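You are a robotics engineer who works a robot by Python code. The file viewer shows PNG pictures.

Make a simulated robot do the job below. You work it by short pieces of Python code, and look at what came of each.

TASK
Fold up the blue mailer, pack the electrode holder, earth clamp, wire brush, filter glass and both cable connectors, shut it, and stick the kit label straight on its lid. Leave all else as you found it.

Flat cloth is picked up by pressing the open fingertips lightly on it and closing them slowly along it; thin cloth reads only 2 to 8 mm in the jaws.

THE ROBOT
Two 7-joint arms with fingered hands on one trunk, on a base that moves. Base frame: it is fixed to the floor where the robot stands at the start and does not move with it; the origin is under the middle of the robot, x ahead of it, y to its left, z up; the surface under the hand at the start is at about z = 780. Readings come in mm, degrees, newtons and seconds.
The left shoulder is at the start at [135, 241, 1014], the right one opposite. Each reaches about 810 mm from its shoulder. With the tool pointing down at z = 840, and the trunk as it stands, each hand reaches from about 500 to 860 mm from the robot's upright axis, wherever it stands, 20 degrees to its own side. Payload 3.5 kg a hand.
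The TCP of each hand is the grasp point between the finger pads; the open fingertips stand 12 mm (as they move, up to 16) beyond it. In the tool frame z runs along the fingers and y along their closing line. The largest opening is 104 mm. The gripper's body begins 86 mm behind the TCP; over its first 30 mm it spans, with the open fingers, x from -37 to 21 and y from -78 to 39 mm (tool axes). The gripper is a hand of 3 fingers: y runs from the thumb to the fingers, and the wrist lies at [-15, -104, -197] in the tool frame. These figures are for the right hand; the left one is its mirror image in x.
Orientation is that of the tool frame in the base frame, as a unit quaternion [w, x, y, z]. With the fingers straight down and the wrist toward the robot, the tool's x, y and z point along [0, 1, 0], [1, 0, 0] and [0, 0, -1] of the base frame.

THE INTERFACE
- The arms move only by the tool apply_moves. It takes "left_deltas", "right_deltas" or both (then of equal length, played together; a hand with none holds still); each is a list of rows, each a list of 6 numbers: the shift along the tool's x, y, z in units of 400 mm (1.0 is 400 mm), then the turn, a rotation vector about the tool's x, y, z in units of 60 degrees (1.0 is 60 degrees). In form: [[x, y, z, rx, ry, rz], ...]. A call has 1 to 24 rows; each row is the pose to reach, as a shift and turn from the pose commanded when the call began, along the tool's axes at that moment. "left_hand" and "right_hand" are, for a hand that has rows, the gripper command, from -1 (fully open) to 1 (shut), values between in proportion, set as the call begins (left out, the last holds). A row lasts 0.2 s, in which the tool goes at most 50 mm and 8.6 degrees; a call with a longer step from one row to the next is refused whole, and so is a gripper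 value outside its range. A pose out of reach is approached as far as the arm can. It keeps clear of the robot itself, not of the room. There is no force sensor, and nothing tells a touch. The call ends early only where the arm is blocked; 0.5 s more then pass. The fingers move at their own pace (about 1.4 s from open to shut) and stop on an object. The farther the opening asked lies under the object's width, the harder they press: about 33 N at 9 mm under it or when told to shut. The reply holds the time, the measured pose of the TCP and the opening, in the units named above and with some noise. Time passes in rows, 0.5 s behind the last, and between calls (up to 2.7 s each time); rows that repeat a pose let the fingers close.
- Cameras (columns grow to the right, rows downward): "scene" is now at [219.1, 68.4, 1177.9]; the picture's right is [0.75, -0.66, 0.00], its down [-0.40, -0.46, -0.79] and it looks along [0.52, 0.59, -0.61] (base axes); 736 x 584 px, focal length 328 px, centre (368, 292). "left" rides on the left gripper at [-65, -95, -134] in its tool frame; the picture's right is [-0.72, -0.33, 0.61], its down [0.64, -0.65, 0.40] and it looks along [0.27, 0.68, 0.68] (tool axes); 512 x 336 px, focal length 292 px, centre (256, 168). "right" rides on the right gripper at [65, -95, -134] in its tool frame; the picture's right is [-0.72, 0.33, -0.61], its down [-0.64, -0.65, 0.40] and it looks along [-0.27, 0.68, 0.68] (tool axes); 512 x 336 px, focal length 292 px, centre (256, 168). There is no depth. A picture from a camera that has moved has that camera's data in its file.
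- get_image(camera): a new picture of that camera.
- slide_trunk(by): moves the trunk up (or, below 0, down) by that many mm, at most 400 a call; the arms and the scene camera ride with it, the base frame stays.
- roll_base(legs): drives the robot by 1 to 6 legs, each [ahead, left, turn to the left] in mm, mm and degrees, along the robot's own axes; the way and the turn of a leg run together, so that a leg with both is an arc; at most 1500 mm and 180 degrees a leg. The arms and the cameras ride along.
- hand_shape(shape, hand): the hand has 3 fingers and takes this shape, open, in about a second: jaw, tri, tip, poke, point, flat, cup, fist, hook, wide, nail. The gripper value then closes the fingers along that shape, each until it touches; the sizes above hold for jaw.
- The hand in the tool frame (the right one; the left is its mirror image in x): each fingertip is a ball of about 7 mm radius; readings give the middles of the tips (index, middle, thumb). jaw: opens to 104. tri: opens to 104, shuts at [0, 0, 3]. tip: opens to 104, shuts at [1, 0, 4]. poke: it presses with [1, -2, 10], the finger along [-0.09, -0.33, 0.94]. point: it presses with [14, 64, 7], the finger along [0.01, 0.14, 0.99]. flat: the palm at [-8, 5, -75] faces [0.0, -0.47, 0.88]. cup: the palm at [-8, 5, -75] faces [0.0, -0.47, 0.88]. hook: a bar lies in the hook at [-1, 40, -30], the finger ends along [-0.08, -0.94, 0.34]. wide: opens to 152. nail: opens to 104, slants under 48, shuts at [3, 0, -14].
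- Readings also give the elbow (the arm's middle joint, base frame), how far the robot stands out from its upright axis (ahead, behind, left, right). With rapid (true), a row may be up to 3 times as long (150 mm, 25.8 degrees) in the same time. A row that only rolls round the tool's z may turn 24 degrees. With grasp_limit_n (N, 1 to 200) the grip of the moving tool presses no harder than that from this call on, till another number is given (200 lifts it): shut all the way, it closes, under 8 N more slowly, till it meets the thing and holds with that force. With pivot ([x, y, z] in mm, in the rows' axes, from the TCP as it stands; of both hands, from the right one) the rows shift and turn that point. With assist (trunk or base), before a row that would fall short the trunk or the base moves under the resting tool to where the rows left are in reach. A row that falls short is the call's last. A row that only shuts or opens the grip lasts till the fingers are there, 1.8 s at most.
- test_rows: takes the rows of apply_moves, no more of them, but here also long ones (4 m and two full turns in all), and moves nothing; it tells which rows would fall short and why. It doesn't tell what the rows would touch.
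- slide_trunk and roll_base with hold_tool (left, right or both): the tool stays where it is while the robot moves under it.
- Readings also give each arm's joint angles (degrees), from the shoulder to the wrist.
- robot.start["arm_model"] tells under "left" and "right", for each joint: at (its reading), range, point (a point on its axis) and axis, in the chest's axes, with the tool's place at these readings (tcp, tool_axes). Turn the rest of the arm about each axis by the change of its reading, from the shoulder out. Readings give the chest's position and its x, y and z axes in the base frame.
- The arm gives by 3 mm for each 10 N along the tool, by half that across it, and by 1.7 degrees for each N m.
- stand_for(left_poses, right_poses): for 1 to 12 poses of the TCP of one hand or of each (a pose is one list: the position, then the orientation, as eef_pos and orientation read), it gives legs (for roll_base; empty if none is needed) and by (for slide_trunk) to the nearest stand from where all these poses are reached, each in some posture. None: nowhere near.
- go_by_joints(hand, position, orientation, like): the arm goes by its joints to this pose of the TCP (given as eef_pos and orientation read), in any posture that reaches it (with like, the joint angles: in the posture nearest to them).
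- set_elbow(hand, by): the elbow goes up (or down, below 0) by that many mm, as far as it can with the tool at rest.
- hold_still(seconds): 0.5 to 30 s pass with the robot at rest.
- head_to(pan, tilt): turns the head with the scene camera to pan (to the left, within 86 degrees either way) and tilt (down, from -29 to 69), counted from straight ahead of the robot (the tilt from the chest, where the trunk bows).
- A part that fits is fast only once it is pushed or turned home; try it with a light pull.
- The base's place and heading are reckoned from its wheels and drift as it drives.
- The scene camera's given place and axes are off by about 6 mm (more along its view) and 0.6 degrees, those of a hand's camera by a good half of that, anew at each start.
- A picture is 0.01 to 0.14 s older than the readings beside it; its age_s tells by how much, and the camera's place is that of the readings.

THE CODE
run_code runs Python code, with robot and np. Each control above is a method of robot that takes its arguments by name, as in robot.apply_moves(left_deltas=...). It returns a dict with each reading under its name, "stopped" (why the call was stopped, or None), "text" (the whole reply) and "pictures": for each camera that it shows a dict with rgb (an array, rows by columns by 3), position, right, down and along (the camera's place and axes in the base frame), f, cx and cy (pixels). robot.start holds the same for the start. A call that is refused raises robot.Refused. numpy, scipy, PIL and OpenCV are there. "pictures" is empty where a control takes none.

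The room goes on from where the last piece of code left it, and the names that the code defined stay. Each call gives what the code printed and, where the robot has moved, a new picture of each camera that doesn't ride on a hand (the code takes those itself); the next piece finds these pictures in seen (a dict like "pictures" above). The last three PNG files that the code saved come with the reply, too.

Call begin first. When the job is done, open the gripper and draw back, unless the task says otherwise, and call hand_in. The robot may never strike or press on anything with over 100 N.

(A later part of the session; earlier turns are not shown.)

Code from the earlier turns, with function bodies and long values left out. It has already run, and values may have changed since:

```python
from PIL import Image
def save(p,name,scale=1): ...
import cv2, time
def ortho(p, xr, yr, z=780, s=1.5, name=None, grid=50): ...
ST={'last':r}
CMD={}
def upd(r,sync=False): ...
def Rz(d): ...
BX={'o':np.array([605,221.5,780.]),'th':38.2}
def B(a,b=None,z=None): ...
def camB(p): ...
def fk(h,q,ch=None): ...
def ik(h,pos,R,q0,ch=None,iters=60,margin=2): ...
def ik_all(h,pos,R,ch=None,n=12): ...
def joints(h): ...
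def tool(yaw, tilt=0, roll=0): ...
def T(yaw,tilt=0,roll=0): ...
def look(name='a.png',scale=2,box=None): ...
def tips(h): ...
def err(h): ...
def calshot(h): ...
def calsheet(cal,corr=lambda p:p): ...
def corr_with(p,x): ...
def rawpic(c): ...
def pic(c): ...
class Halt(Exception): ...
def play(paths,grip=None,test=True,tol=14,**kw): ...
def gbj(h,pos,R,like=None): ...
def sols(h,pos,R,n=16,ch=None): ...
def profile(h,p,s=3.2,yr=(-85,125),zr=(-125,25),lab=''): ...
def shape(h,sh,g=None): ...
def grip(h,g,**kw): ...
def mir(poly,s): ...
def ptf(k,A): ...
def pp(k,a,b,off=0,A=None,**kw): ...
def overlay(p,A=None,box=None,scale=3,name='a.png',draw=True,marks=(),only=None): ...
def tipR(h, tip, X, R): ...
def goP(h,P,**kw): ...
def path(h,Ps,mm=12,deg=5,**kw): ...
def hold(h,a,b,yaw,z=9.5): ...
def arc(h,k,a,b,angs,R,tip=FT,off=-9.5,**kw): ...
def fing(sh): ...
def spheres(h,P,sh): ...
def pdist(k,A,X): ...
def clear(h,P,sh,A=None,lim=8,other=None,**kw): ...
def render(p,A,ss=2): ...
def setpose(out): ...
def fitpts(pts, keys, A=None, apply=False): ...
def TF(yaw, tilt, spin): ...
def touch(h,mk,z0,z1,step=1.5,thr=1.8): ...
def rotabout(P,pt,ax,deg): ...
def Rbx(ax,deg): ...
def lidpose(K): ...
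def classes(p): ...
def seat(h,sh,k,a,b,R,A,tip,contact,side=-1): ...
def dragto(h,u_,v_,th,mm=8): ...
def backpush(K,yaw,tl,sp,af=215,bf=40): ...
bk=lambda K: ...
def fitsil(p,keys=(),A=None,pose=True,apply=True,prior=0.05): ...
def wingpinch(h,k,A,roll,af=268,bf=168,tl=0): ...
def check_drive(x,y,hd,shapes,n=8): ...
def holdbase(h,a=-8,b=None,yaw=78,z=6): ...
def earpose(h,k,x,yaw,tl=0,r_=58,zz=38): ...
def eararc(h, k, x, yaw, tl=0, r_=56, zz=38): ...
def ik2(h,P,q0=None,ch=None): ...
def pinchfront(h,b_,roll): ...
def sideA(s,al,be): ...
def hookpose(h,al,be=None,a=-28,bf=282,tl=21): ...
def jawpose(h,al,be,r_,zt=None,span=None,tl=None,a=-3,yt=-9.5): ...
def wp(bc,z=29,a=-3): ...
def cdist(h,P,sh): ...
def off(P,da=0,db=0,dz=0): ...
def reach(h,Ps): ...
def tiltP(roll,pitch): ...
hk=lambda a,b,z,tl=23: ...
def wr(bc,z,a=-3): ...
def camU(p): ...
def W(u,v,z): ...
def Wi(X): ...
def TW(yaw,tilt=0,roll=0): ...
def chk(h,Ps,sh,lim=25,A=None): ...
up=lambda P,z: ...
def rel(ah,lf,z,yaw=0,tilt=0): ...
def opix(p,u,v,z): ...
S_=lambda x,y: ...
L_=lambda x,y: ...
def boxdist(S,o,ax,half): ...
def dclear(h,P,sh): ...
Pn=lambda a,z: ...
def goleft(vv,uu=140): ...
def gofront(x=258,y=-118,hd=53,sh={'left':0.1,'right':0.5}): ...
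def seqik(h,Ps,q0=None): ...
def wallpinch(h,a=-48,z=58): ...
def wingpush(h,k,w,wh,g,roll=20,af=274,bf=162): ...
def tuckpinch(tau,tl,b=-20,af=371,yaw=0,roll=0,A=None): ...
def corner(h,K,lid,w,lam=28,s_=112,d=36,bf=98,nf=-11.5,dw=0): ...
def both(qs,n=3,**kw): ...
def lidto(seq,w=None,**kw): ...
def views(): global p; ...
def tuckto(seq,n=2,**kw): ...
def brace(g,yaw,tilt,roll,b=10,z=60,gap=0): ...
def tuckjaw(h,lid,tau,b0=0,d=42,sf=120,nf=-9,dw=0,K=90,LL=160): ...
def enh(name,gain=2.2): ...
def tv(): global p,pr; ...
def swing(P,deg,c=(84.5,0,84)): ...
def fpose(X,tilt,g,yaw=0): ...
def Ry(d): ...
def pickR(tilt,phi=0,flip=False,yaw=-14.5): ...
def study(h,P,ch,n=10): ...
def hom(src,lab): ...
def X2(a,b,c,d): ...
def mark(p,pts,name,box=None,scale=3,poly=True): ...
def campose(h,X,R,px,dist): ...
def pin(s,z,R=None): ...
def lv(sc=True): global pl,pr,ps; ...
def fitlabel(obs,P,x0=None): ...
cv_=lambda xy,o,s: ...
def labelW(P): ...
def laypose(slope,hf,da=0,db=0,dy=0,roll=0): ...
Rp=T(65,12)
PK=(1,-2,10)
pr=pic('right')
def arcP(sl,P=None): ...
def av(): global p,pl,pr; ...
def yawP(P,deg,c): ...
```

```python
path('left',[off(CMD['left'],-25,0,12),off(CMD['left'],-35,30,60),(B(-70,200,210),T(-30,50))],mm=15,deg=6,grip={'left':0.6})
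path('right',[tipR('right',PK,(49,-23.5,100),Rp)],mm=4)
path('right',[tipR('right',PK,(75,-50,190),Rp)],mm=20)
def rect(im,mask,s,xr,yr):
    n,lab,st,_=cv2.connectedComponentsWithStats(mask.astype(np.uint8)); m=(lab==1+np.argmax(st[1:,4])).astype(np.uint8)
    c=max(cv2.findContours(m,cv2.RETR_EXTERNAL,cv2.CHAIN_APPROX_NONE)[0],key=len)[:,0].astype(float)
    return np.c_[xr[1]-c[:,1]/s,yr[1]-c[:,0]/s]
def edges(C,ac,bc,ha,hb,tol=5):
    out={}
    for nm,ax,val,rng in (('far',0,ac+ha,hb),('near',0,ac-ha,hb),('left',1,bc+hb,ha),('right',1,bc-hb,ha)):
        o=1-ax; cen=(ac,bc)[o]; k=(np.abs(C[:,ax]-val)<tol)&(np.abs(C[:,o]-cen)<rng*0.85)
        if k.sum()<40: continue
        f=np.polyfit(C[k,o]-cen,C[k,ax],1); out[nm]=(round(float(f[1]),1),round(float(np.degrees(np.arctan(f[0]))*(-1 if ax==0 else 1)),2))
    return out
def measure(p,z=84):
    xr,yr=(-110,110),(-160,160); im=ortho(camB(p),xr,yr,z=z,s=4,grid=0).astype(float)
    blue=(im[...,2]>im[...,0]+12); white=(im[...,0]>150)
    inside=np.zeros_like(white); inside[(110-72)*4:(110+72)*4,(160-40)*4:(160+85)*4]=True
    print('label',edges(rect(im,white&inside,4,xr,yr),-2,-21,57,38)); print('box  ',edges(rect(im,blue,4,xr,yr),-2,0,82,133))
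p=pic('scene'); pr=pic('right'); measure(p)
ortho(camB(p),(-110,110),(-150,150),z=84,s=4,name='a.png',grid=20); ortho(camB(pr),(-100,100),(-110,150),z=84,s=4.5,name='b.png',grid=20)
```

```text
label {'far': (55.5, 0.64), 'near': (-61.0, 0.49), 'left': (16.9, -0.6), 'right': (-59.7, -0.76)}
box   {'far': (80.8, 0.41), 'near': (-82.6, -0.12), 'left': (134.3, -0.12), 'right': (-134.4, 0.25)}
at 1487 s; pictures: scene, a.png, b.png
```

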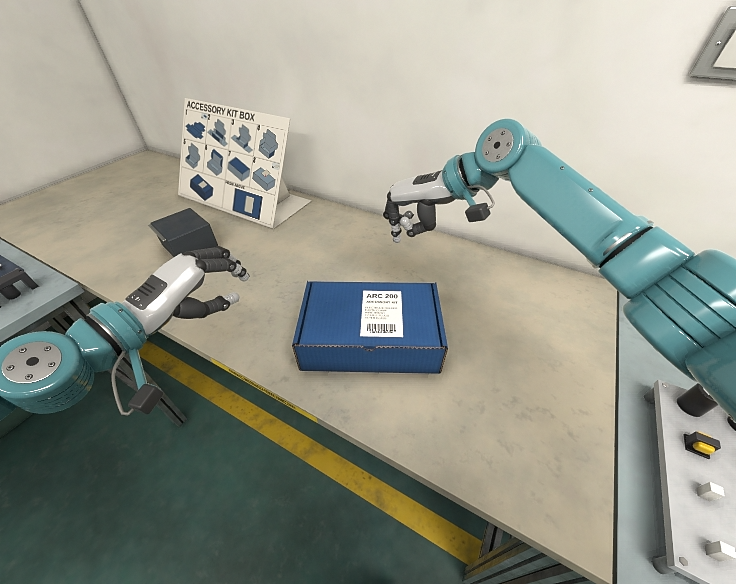

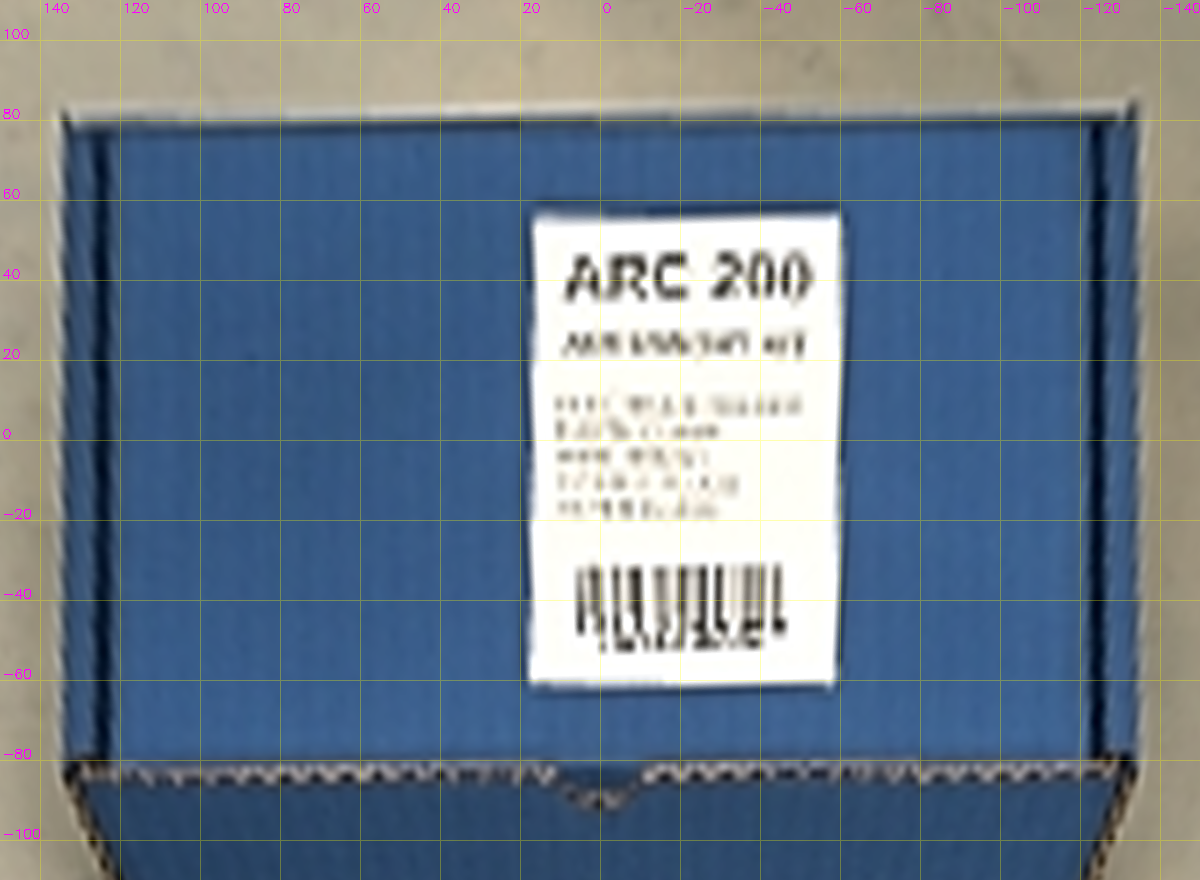

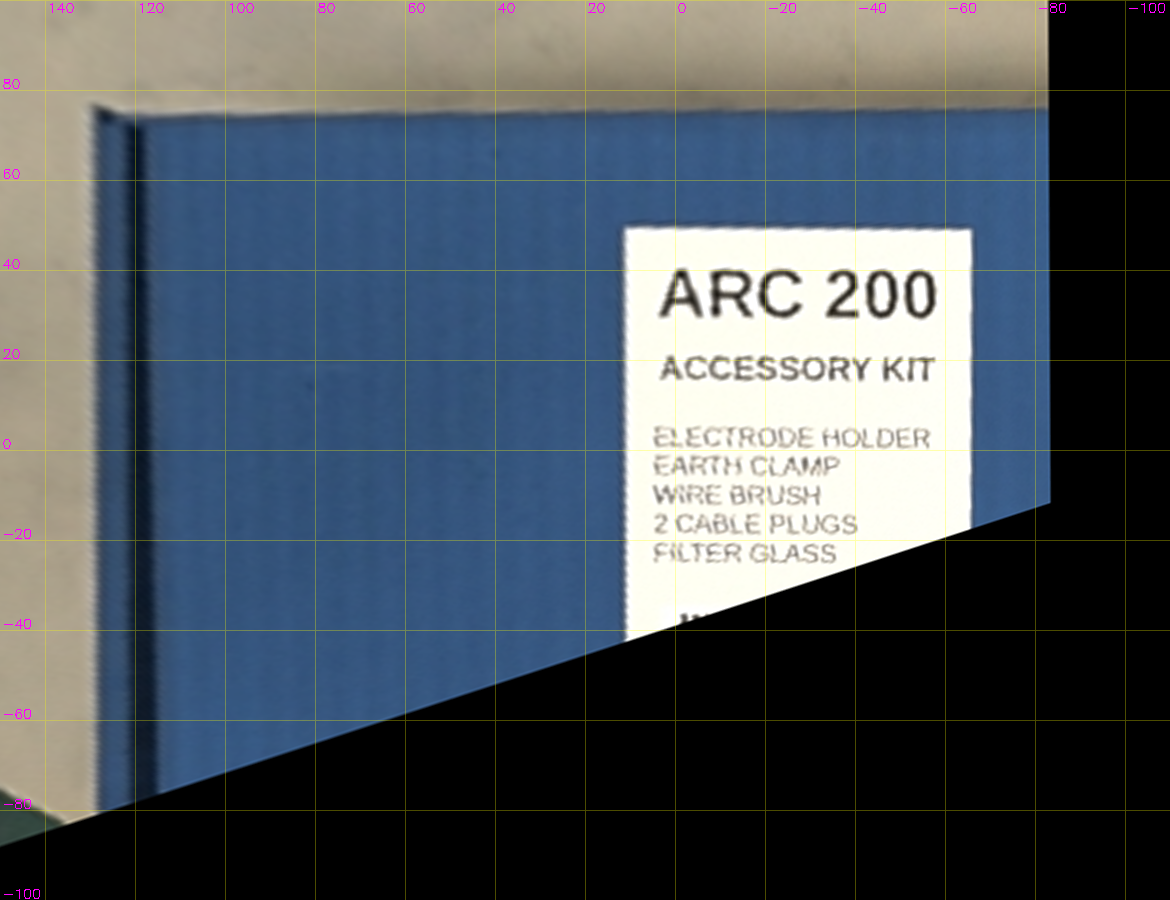

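```python
Rq=T(60,20)
def press(a,b,z,hold=1.0,R=None,lift=96):
    R=Rq if R is None else R
    path('right',[tipR('right',PK,(a,b,lift),R)],mm=20,deg=6)
    path('right',[tipR('right',PK,(a,b,z),R)],mm=3)
    upd(robot.hold_still(seconds=hold))
    print((a,b,z),'err',(Rz(BX['th']).T@err('right')[0]).round(1),'tip',np.round(tips('right')[0],1))
def liftR(dz=16): path('right',[off(CMD['right'],0,0,dz)],mm=6)
print(reach('right',[tipR('right',PK,(a,b,80),Rq) for a,b in [(-2,-22),(42,4),(42,-48),(-48,-48),(-48,4)]]))
path('right',[tipR('right',PK,(-2,-22,120),Rq)],mm=20,deg=6)
press(-2,-22,79.5,1.5)
pr=pic('right'); overlay(pr,scale=2.2,name='a.png',draw=False); p=pic('scene'); overlay(p,box=(270,230,480,390),scale=5,name='b.png',draw=False)
```

```text
ok
(-2, -22, 79.5) err [-0.2  0.5  2. ] tip [ -3.1 -21.   88.9]
at 1493 s; pictures: scene, a.png, b.png
```

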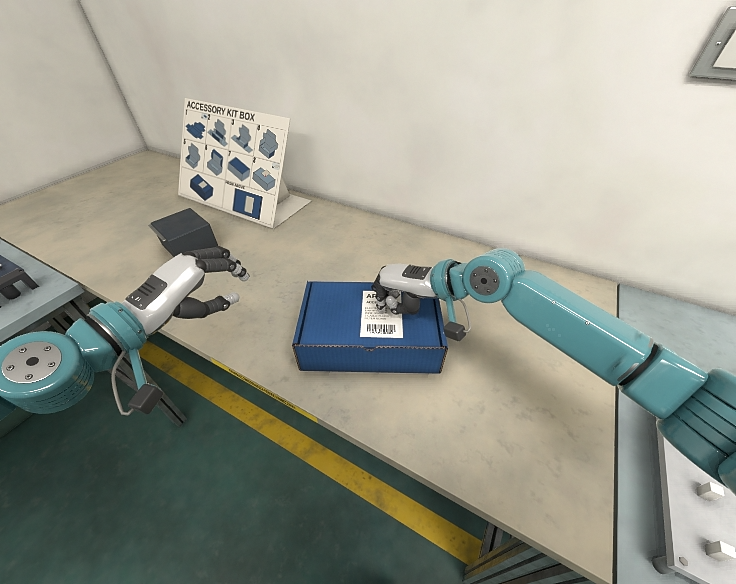

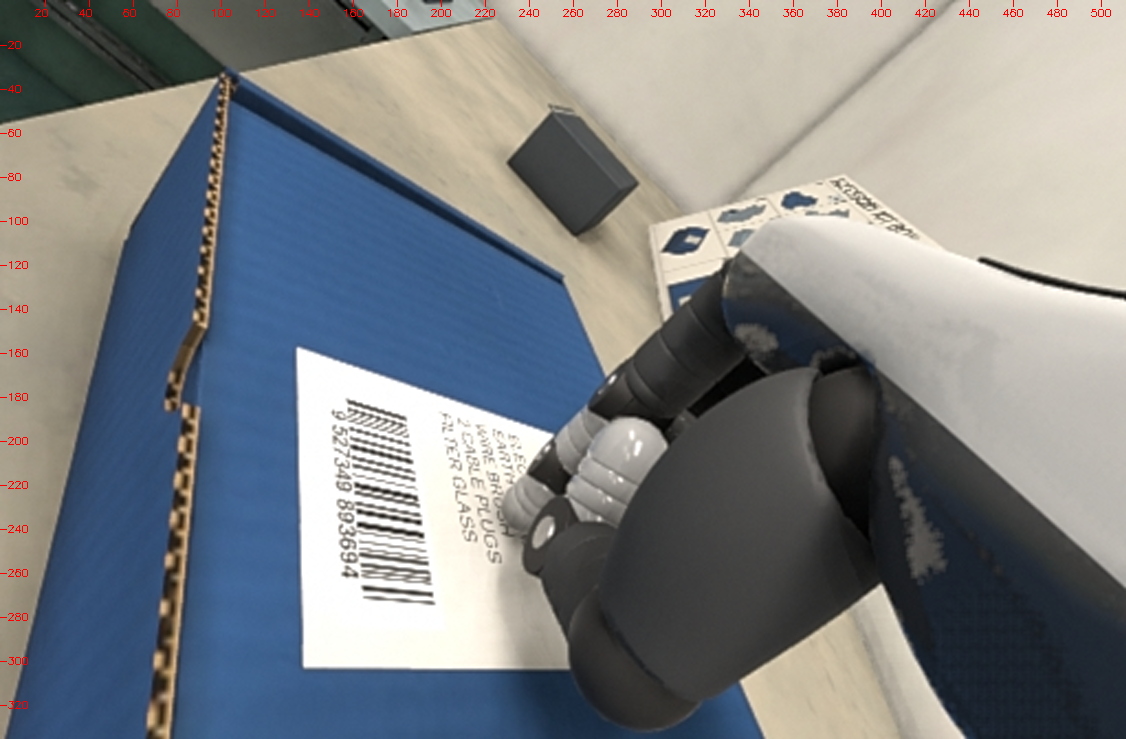

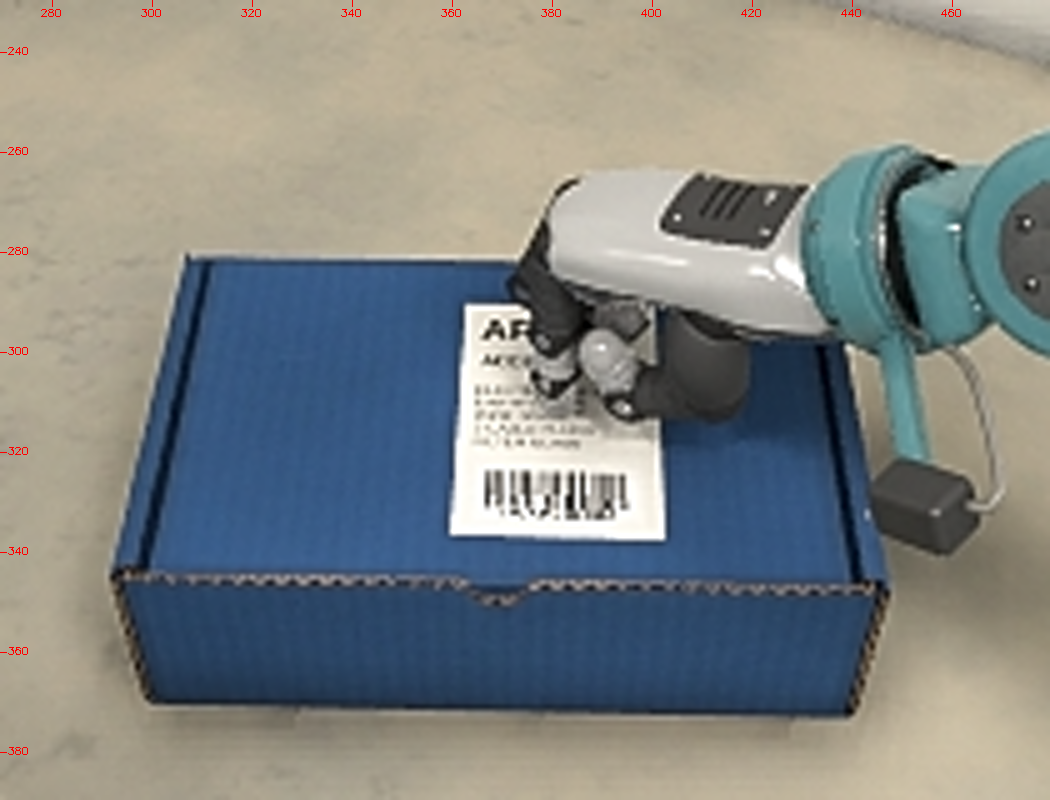

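```python
path('right',[tipR('right',PK,(-2,-22,77.5),Rq)],mm=2); upd(robot.hold_still(seconds=1.5))
print('err',(Rz(BX['th']).T@err('right')[0]).round(1),'tip',np.round(tips('right')[0],1))
liftR()
for a,b in [(36,-22),(38,3),(38,-47),(-2,-47),(-2,3)]:
    press(a,b,78.5+(a+2)*0.02,0.8); liftR()
pr=pic('right'); overlay(pr,scale=2.2,name='a.png',draw=False); p=pic('scene'); overlay(p,box=(270,230,480,390),scale=5,name='b.png',draw=False)
```

```text
err [0.3 0.5 4. ] tip [ -2.8 -20.7  88.9]
(36, -22, 79.26) err [ 0.2 -0.6  3.3] tip [ 36.1 -20.6  90.9]
(38, 3, 79.3) err [ 0.4 -0.7  3. ] tip [37.7  3.9 89.4]
(38, -47, 79.3) err [0.1 0.3 2.4] tip [ 36.8 -45.7  88.8]
(-2, -47, 78.5) err [0.7 0.4 1.3] tip [ -3.  -45.2  86.9]
(-2, 3, 78.5) err [ 1.6 -0.3  2.4] tip [-1.8  5.1 88. ]
at 1517 s; pictures: scene, a.png, b.png
```

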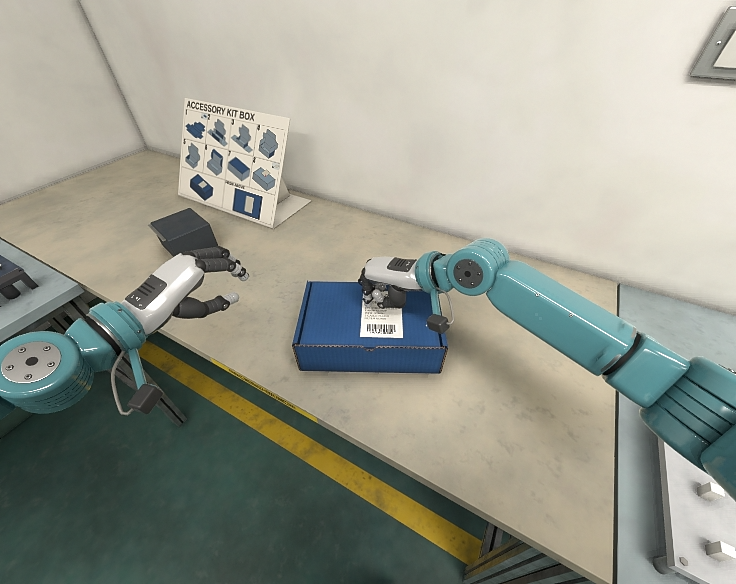

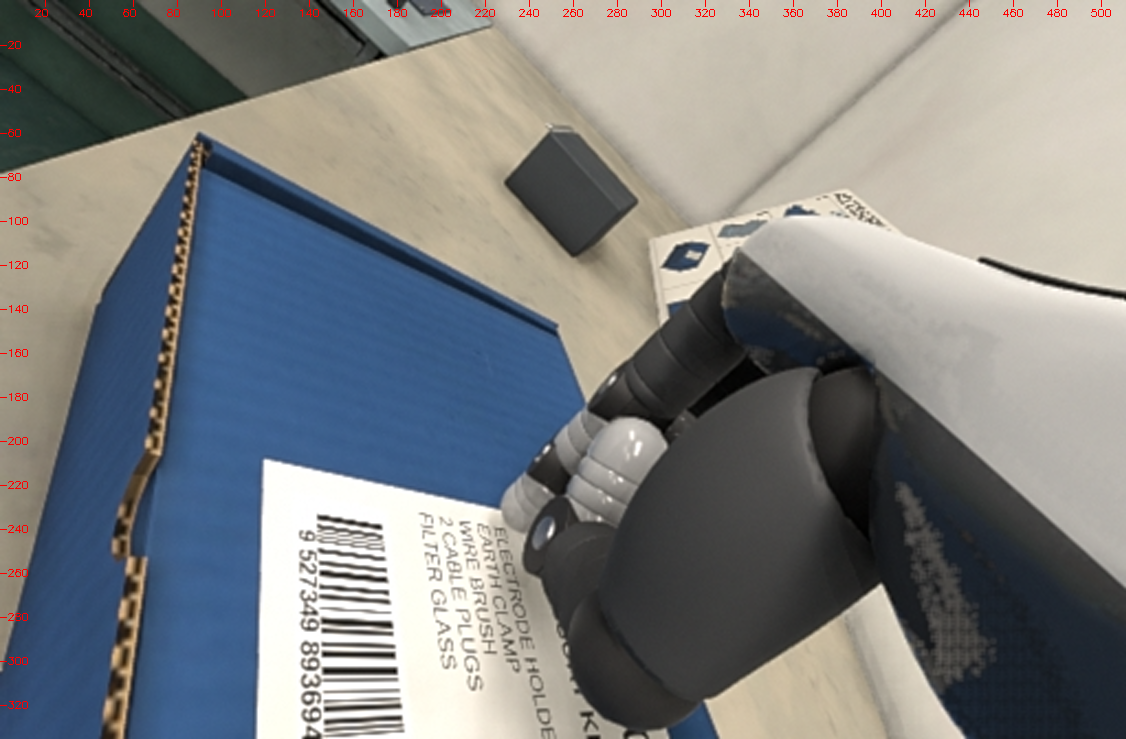

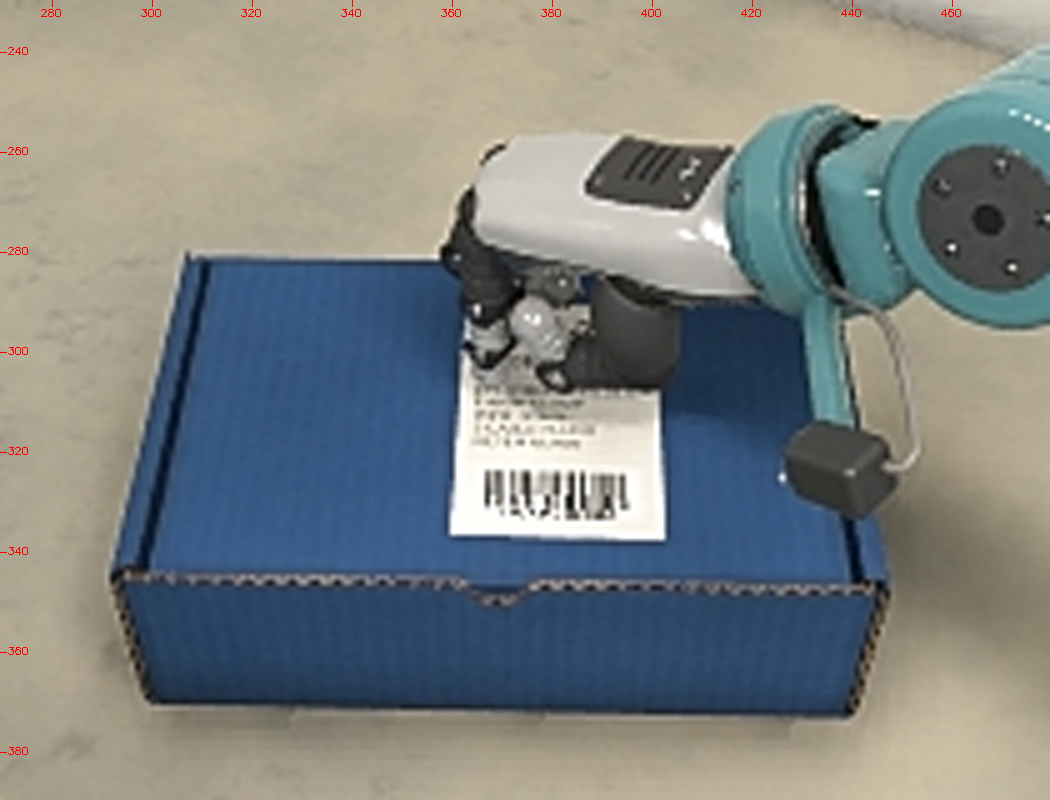

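```python
for a,b in [(-42,3),(-42,-47),(-42,-22)]:
    press(a,b,76.8,0.8); liftR()
Pobs=tipR('right',PK,(10,-40,150),Rq)
path('right',[Pobs],mm=20); pr1=pic('right'); p1=pic('scene')
press(-46,-18,80.0,0.5)
path('right',[tipR('right',PK,(-46,-23,80.0),Rq)],mm=1)
print('after drag',(Rz(BX['th']).T@err('right')[0]).round(1),np.round(tips('right')[0],1))
liftR(); path('right',[Pobs],mm=20); pr2=pic('right'); p2=pic('scene')
a=ortho(camB(pr1),(-100,20),(-75,150),z=82,s=4.5,grid=20); b=ortho(camB(pr2),(-100,20),(-75,150),z=82,s=4.5,grid=20)
Image.fromarray(np.vstack([a,b])).save('a.png')
d=np.abs(p1['rgb'].astype(int)-p2['rgb'].astype(int)).sum(2)[230:390,270:480]; Image.fromarray(cv2.resize(np.clip(d*2,0,255).astype(np.uint8),None,fx=4,fy=4)).save('b.png')
```

```text
(-42, 3, 76.8) err [-0.9 -0.   3.5] tip [-43.3   2.1  88. ]
(-42, -47, 76.8) err [-0.1 -0.1  2.9] tip [-42.9 -47.   86.6]
(-42, -22, 76.8) err [-0.1 -0.2  2.8] tip [-43.4 -22.4  86.7]
(-46, -18, 80.0) err [-0.5  1.5  0.1] tip [-47.9 -17.   88. ]
after drag [ 1.4  0.8 -1. ] [-46.4 -19.7  86.6]
at 1540 s; pictures: scene, a.png, b.png
```

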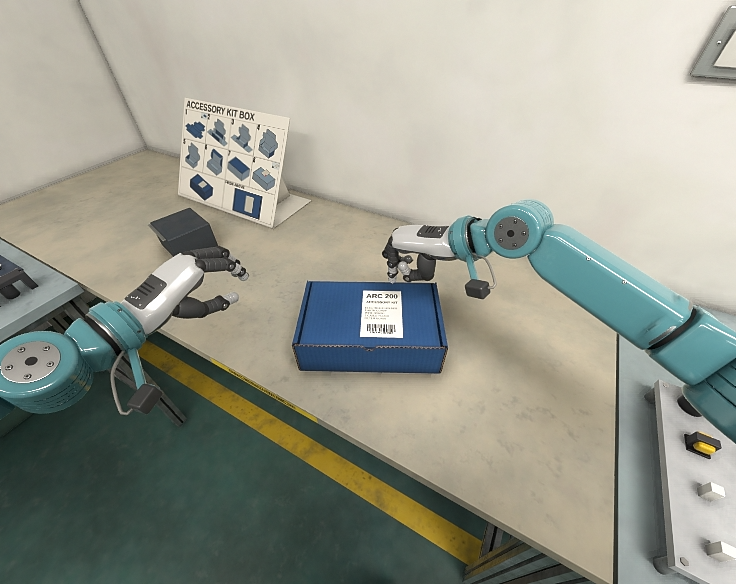

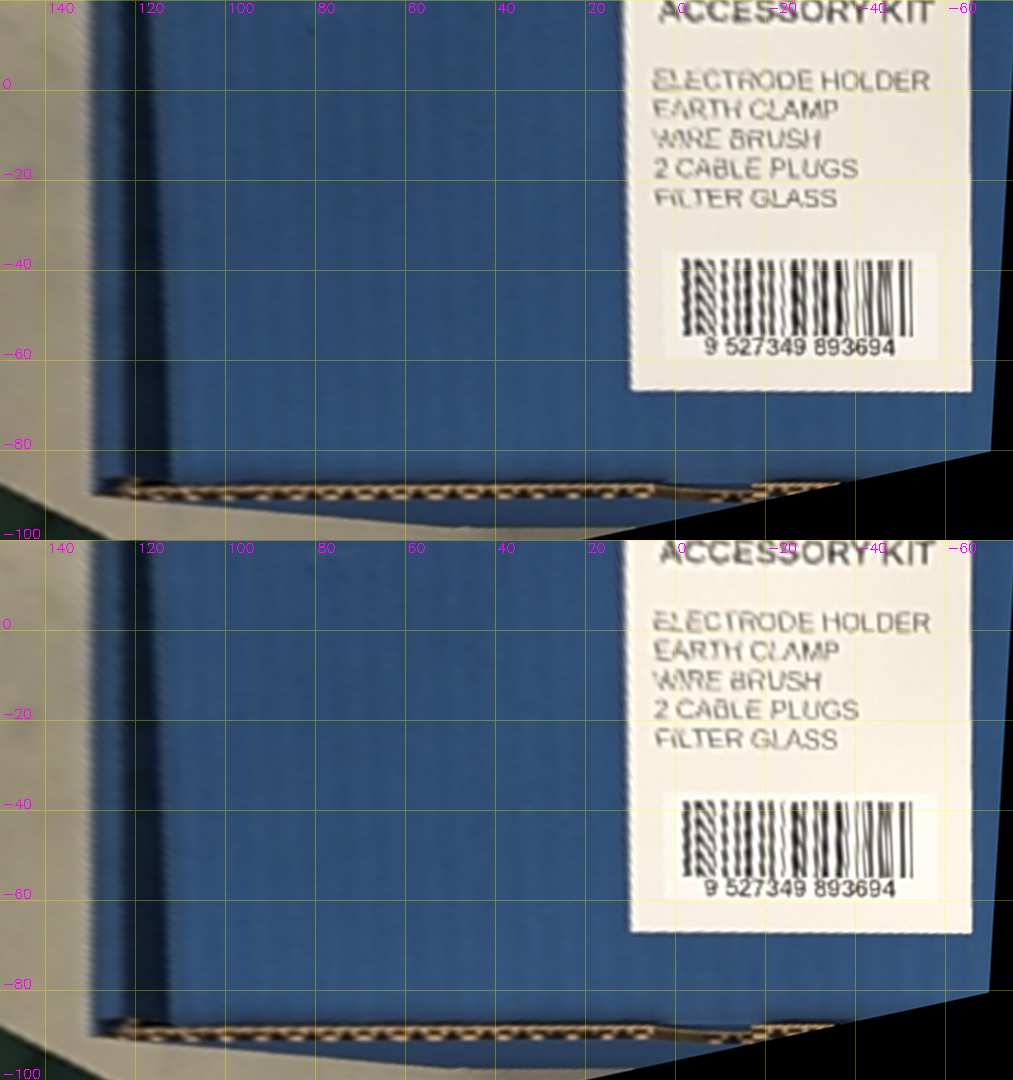

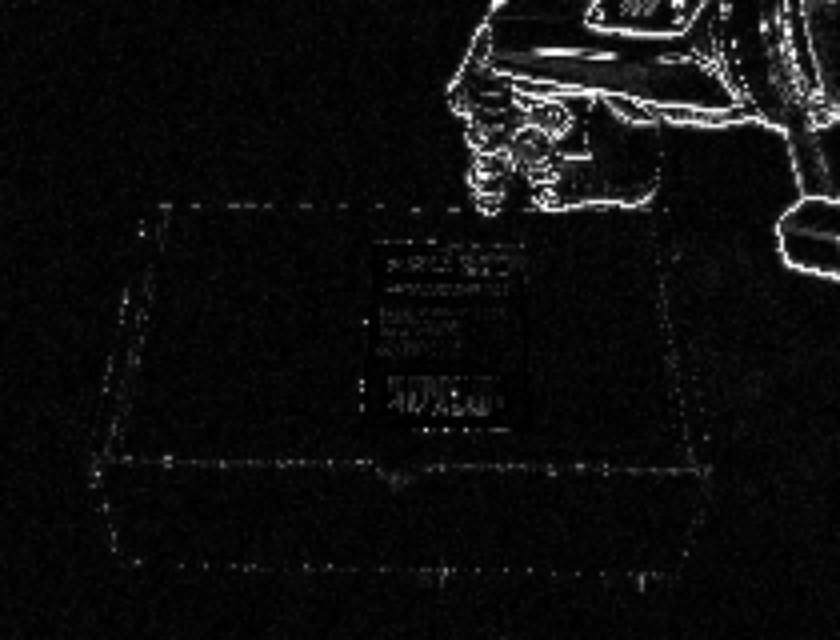

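```python
press(-46,-18,78.0,0.5)
path('right',[tipR('right',PK,(-46,-25,78.0),Rq)],mm=1)
print('after drag',(Rz(BX['th']).T@err('right')[0]).round(1),np.round(tips('right')[0],1))
liftR(); path('right',[Pobs],mm=20); pr3=pic('right'); p3=pic('scene')
a=ortho(camB(pr2),(-100,20),(-75,150),z=82,s=4.5,grid=20); b=ortho(camB(pr3),(-100,20),(-75,150),z=82,s=4.5,grid=20)
Image.fromarray(np.vstack([a,b])).save('a.png')
d=np.abs(p3['rgb'].astype(int)-p2['rgb'].astype(int)).sum(2)[230:390,270:480]; Image.fromarray(cv2.resize(np.clip(d*2,0,255).astype(np.uint8),None,fx=4,fy=4)).save('b.png')
measure(p2,82.5); measure(p3,82.5)
```

```text
(-46, -18, 78.0) err [0.7 0.7 2.9] tip [-46.9 -17.   88.6]
after drag [1.  0.9 1.8] [-45.3 -20.9  88. ]
label {'far': (56.5, -0.15), 'near': (-61.2, -0.94), 'left': (17.2, -0.58), 'right': (-59.4, -0.56)}
box   {'far': (82.0, -0.14), 'near': (-81.7, 0.04), 'left': (134.9, -0.09), 'right': (-134.7, 0.64)}
label {'far': (56.4, 0.06), 'near': (-61.3, -1.01), 'left': (17.1, -0.53), 'right': (-59.4, -0.55)}
box   {'far': (81.9, -0.11), 'near': (-81.5, -0.16), 'left': (134.8, -0.13), 'right': (-134.7, 0.66)}
at 1548 s; pictures: scene, a.png, b.png
```

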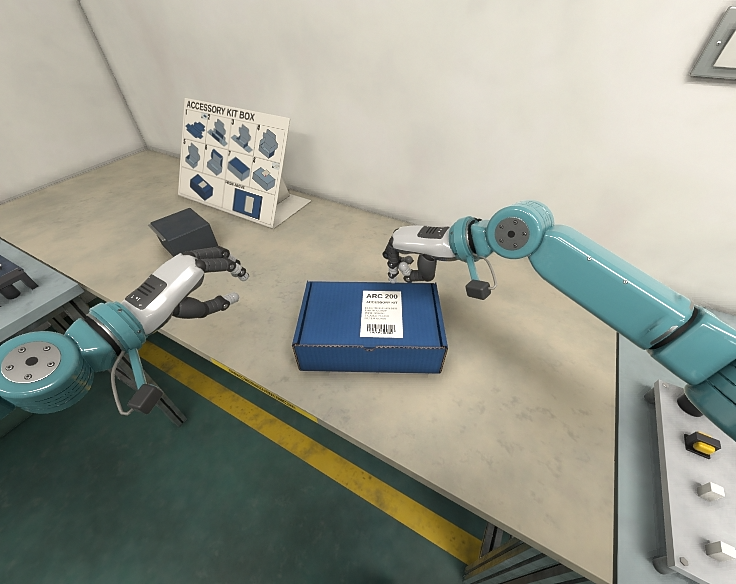

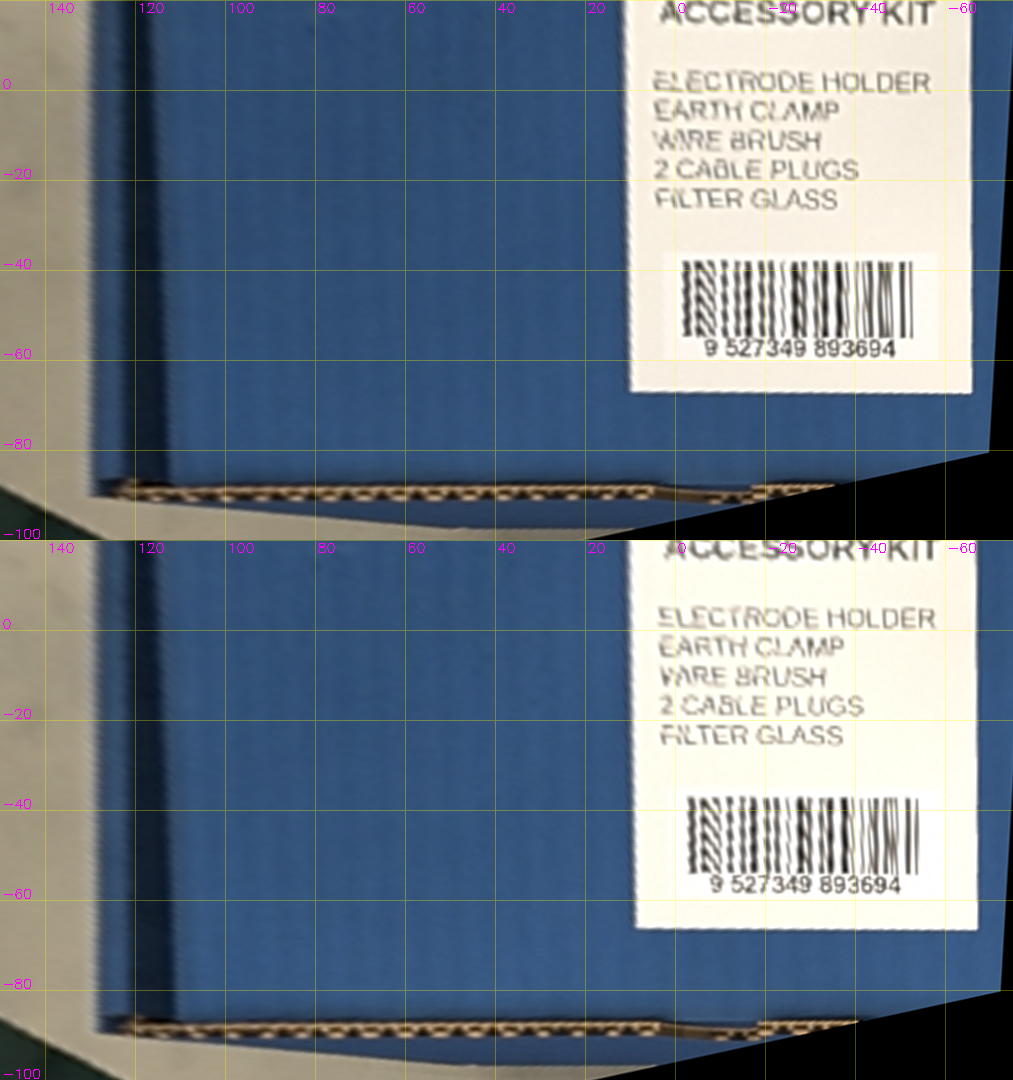

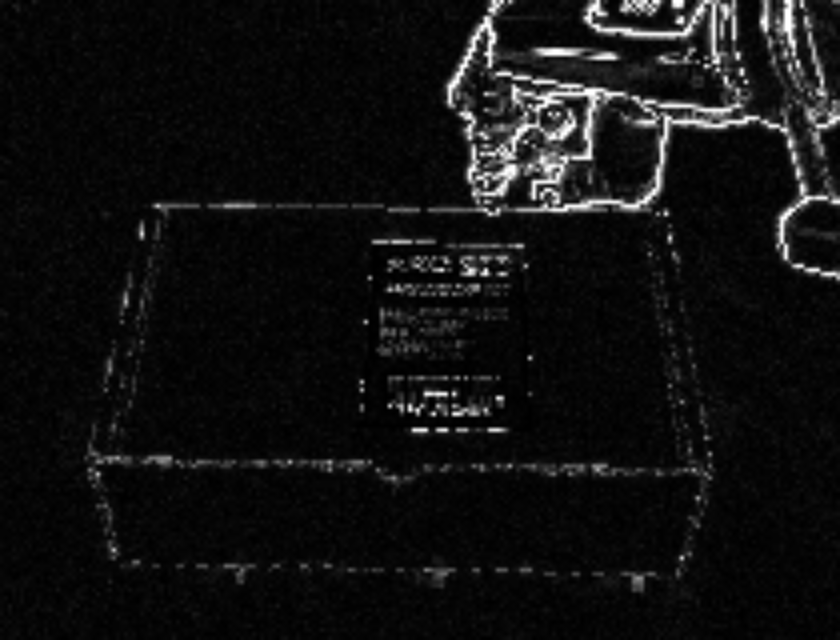

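```python
zr=lambda a:79.6+(a+2)*0.025
press(-2,-22,zr(-2),0.5)
path('right',[tipR('right',PK,(-18,-22,zr(-18)),Rq)],mm=3)
print('after rub',(Rz(BX['th']).T@err('right')[0]).round(1),np.round(tips('right')[0],1))
liftR(); path('right',[Pobs],mm=20); p4=pic('scene'); measure(p4,82.5)
```

```text
(-2, -22, 79.6) err [0.9 1.2 1.5] tip [ -3.2 -20.8  88.3]
after rub [-0.8  0.   1.3] [-18.9 -20.7  88. ]
label {'far': (56.5, -0.31), 'near': (-61.3, -0.89), 'left': (17.2, -0.56), 'right': (-59.4, -0.55)}
box   {'far': (81.9, -0.17), 'near': (-81.9, 0.15), 'left': (134.9, -0.08), 'right': (-134.7, 0.62)}
at 1555 s; pictures: scene
```

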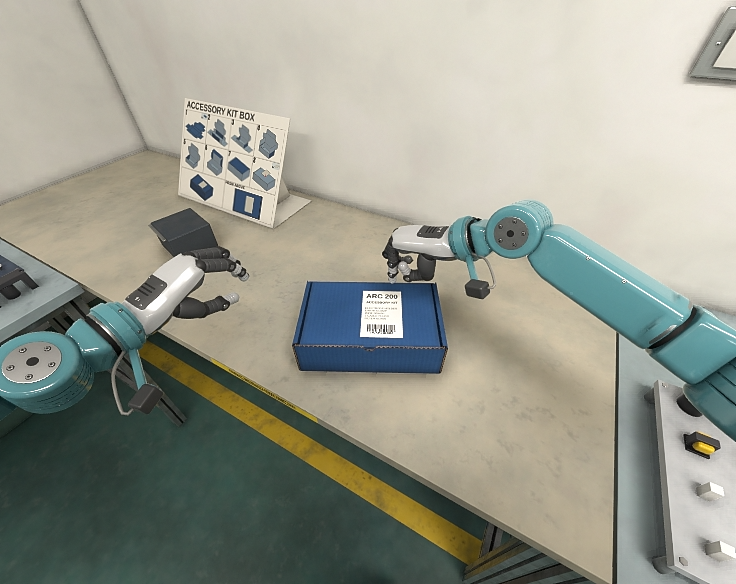

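```python
for b,(a0_,a1_) in [(-22,(46,-52)),(6,(-52,46)),(-51,(46,-52))]:
    press(a0_,b,zr(a0_)-0.3,0.5)
    path('right',[tipR('right',PK,(a1_,b,zr(a1_)-0.3),Rq)],mm=6)
    print('after rub',(Rz(BX['th']).T@err('right')[0]).round(1),np.round(tips('right')[0],1)); liftR()
path('right',[Pobs],mm=20); p5=pic('scene'); measure(p5,82.5)
overlay(p5,box=(270,230,480,390),scale=5,name='a.png',draw=False)
```

```text
(46, -22, 80.5) err [1.2 0.7 1.6] tip [ 44.9 -19.4  88.8]
after rub [ 0.3 -1.   0. ] [-52.4 -21.3  84.7]
(-52, 6, 78.05) err [-0.3 -0.2  1. ] tip [-53.    7.2  87. ]
after rub [0.2 1.5 2.3] [43.3  7.3 90. ]
(46, -51, 80.5) err [0.5 0.4 1.6] tip [ 44.3 -50.1  89.3]
after rub [-0.3 -1.2  1.9] [-51.6 -51.7  88. ]
label {'far': (56.5, -0.27), 'near': (-61.3, -0.92), 'left': (17.1, -0.56), 'right': (-59.5, -0.59)}
box   {'far': (81.9, -0.18), 'near': (-82.2, 0.34), 'left': (134.7, -0.11), 'right': (-134.9, 0.66)}
at 1580 s; pictures: scene, a.png
```

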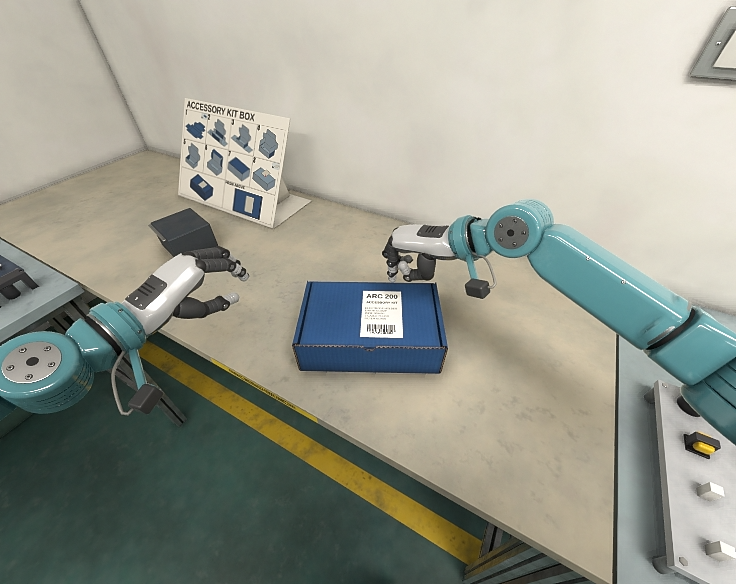

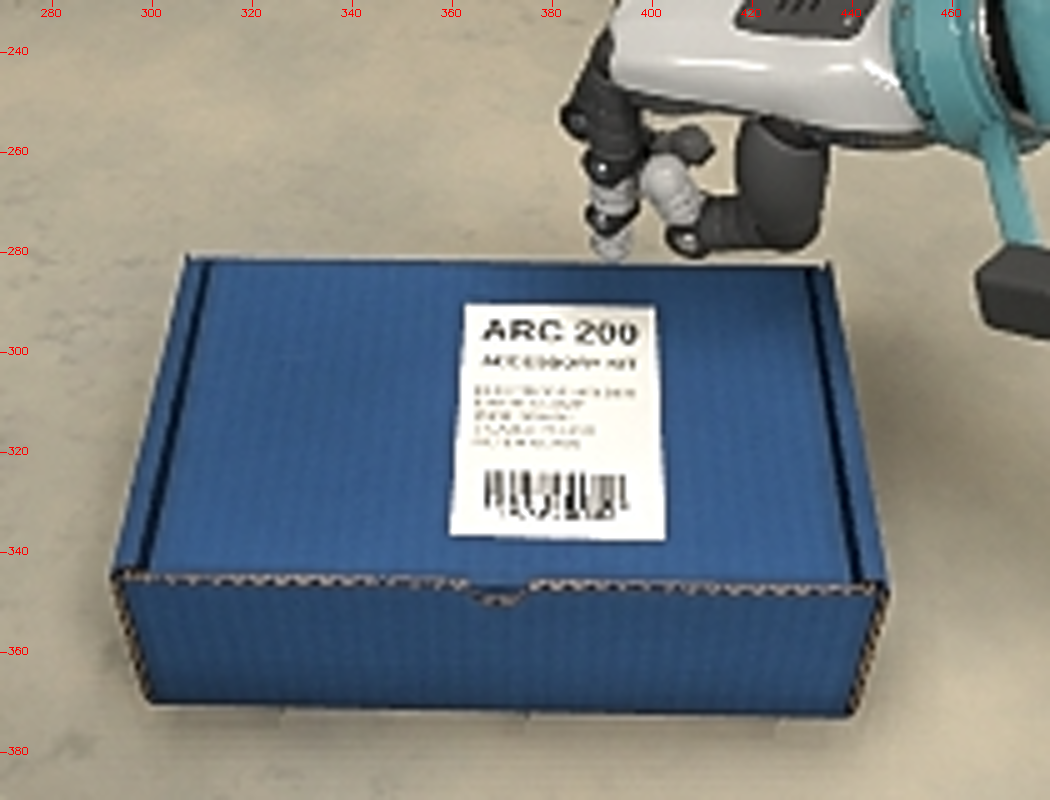

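```python
path('right',[off(CMD['right'],-20,-60,70),(B(-70,-250,250),T(35,15))],mm=30,deg=7)
shape('right','jaw',-1)
path('left',[(B(-90,260,260),T(-30,45))],mm=25,deg=6,grip={'left':-1})
upd(robot.hold_still(seconds=20))
p=pic('scene'); measure(p,82.5); print(fitsil(p,apply=False)); save(p,'a.png',2)
save(pic('right'),'b.png',2)
s0=robot.start['pictures']['scene']; save(s0,'c.png',2)
print(ST['last']['left_gripper_width'],ST['last']['right_gripper_width'])
```

```text
label {'far': (56.6, 0.09), 'near': (-61.2, -0.86), 'left': (17.1, -0.57), 'right': (-59.6, -0.74)}
box   {'far': (82.4, 0.33), 'left': (134.8, -0.09), 'right': (-134.9, 0.12)}
{'da': -0.3, 'db': -0.1, 'th': 0.3} 234
{'da': -0.3, 'db': -0.1, 'th': 0.3}
95.8 101.3
at 1608 s; pictures: scene, a.png, b.png, c.png
```

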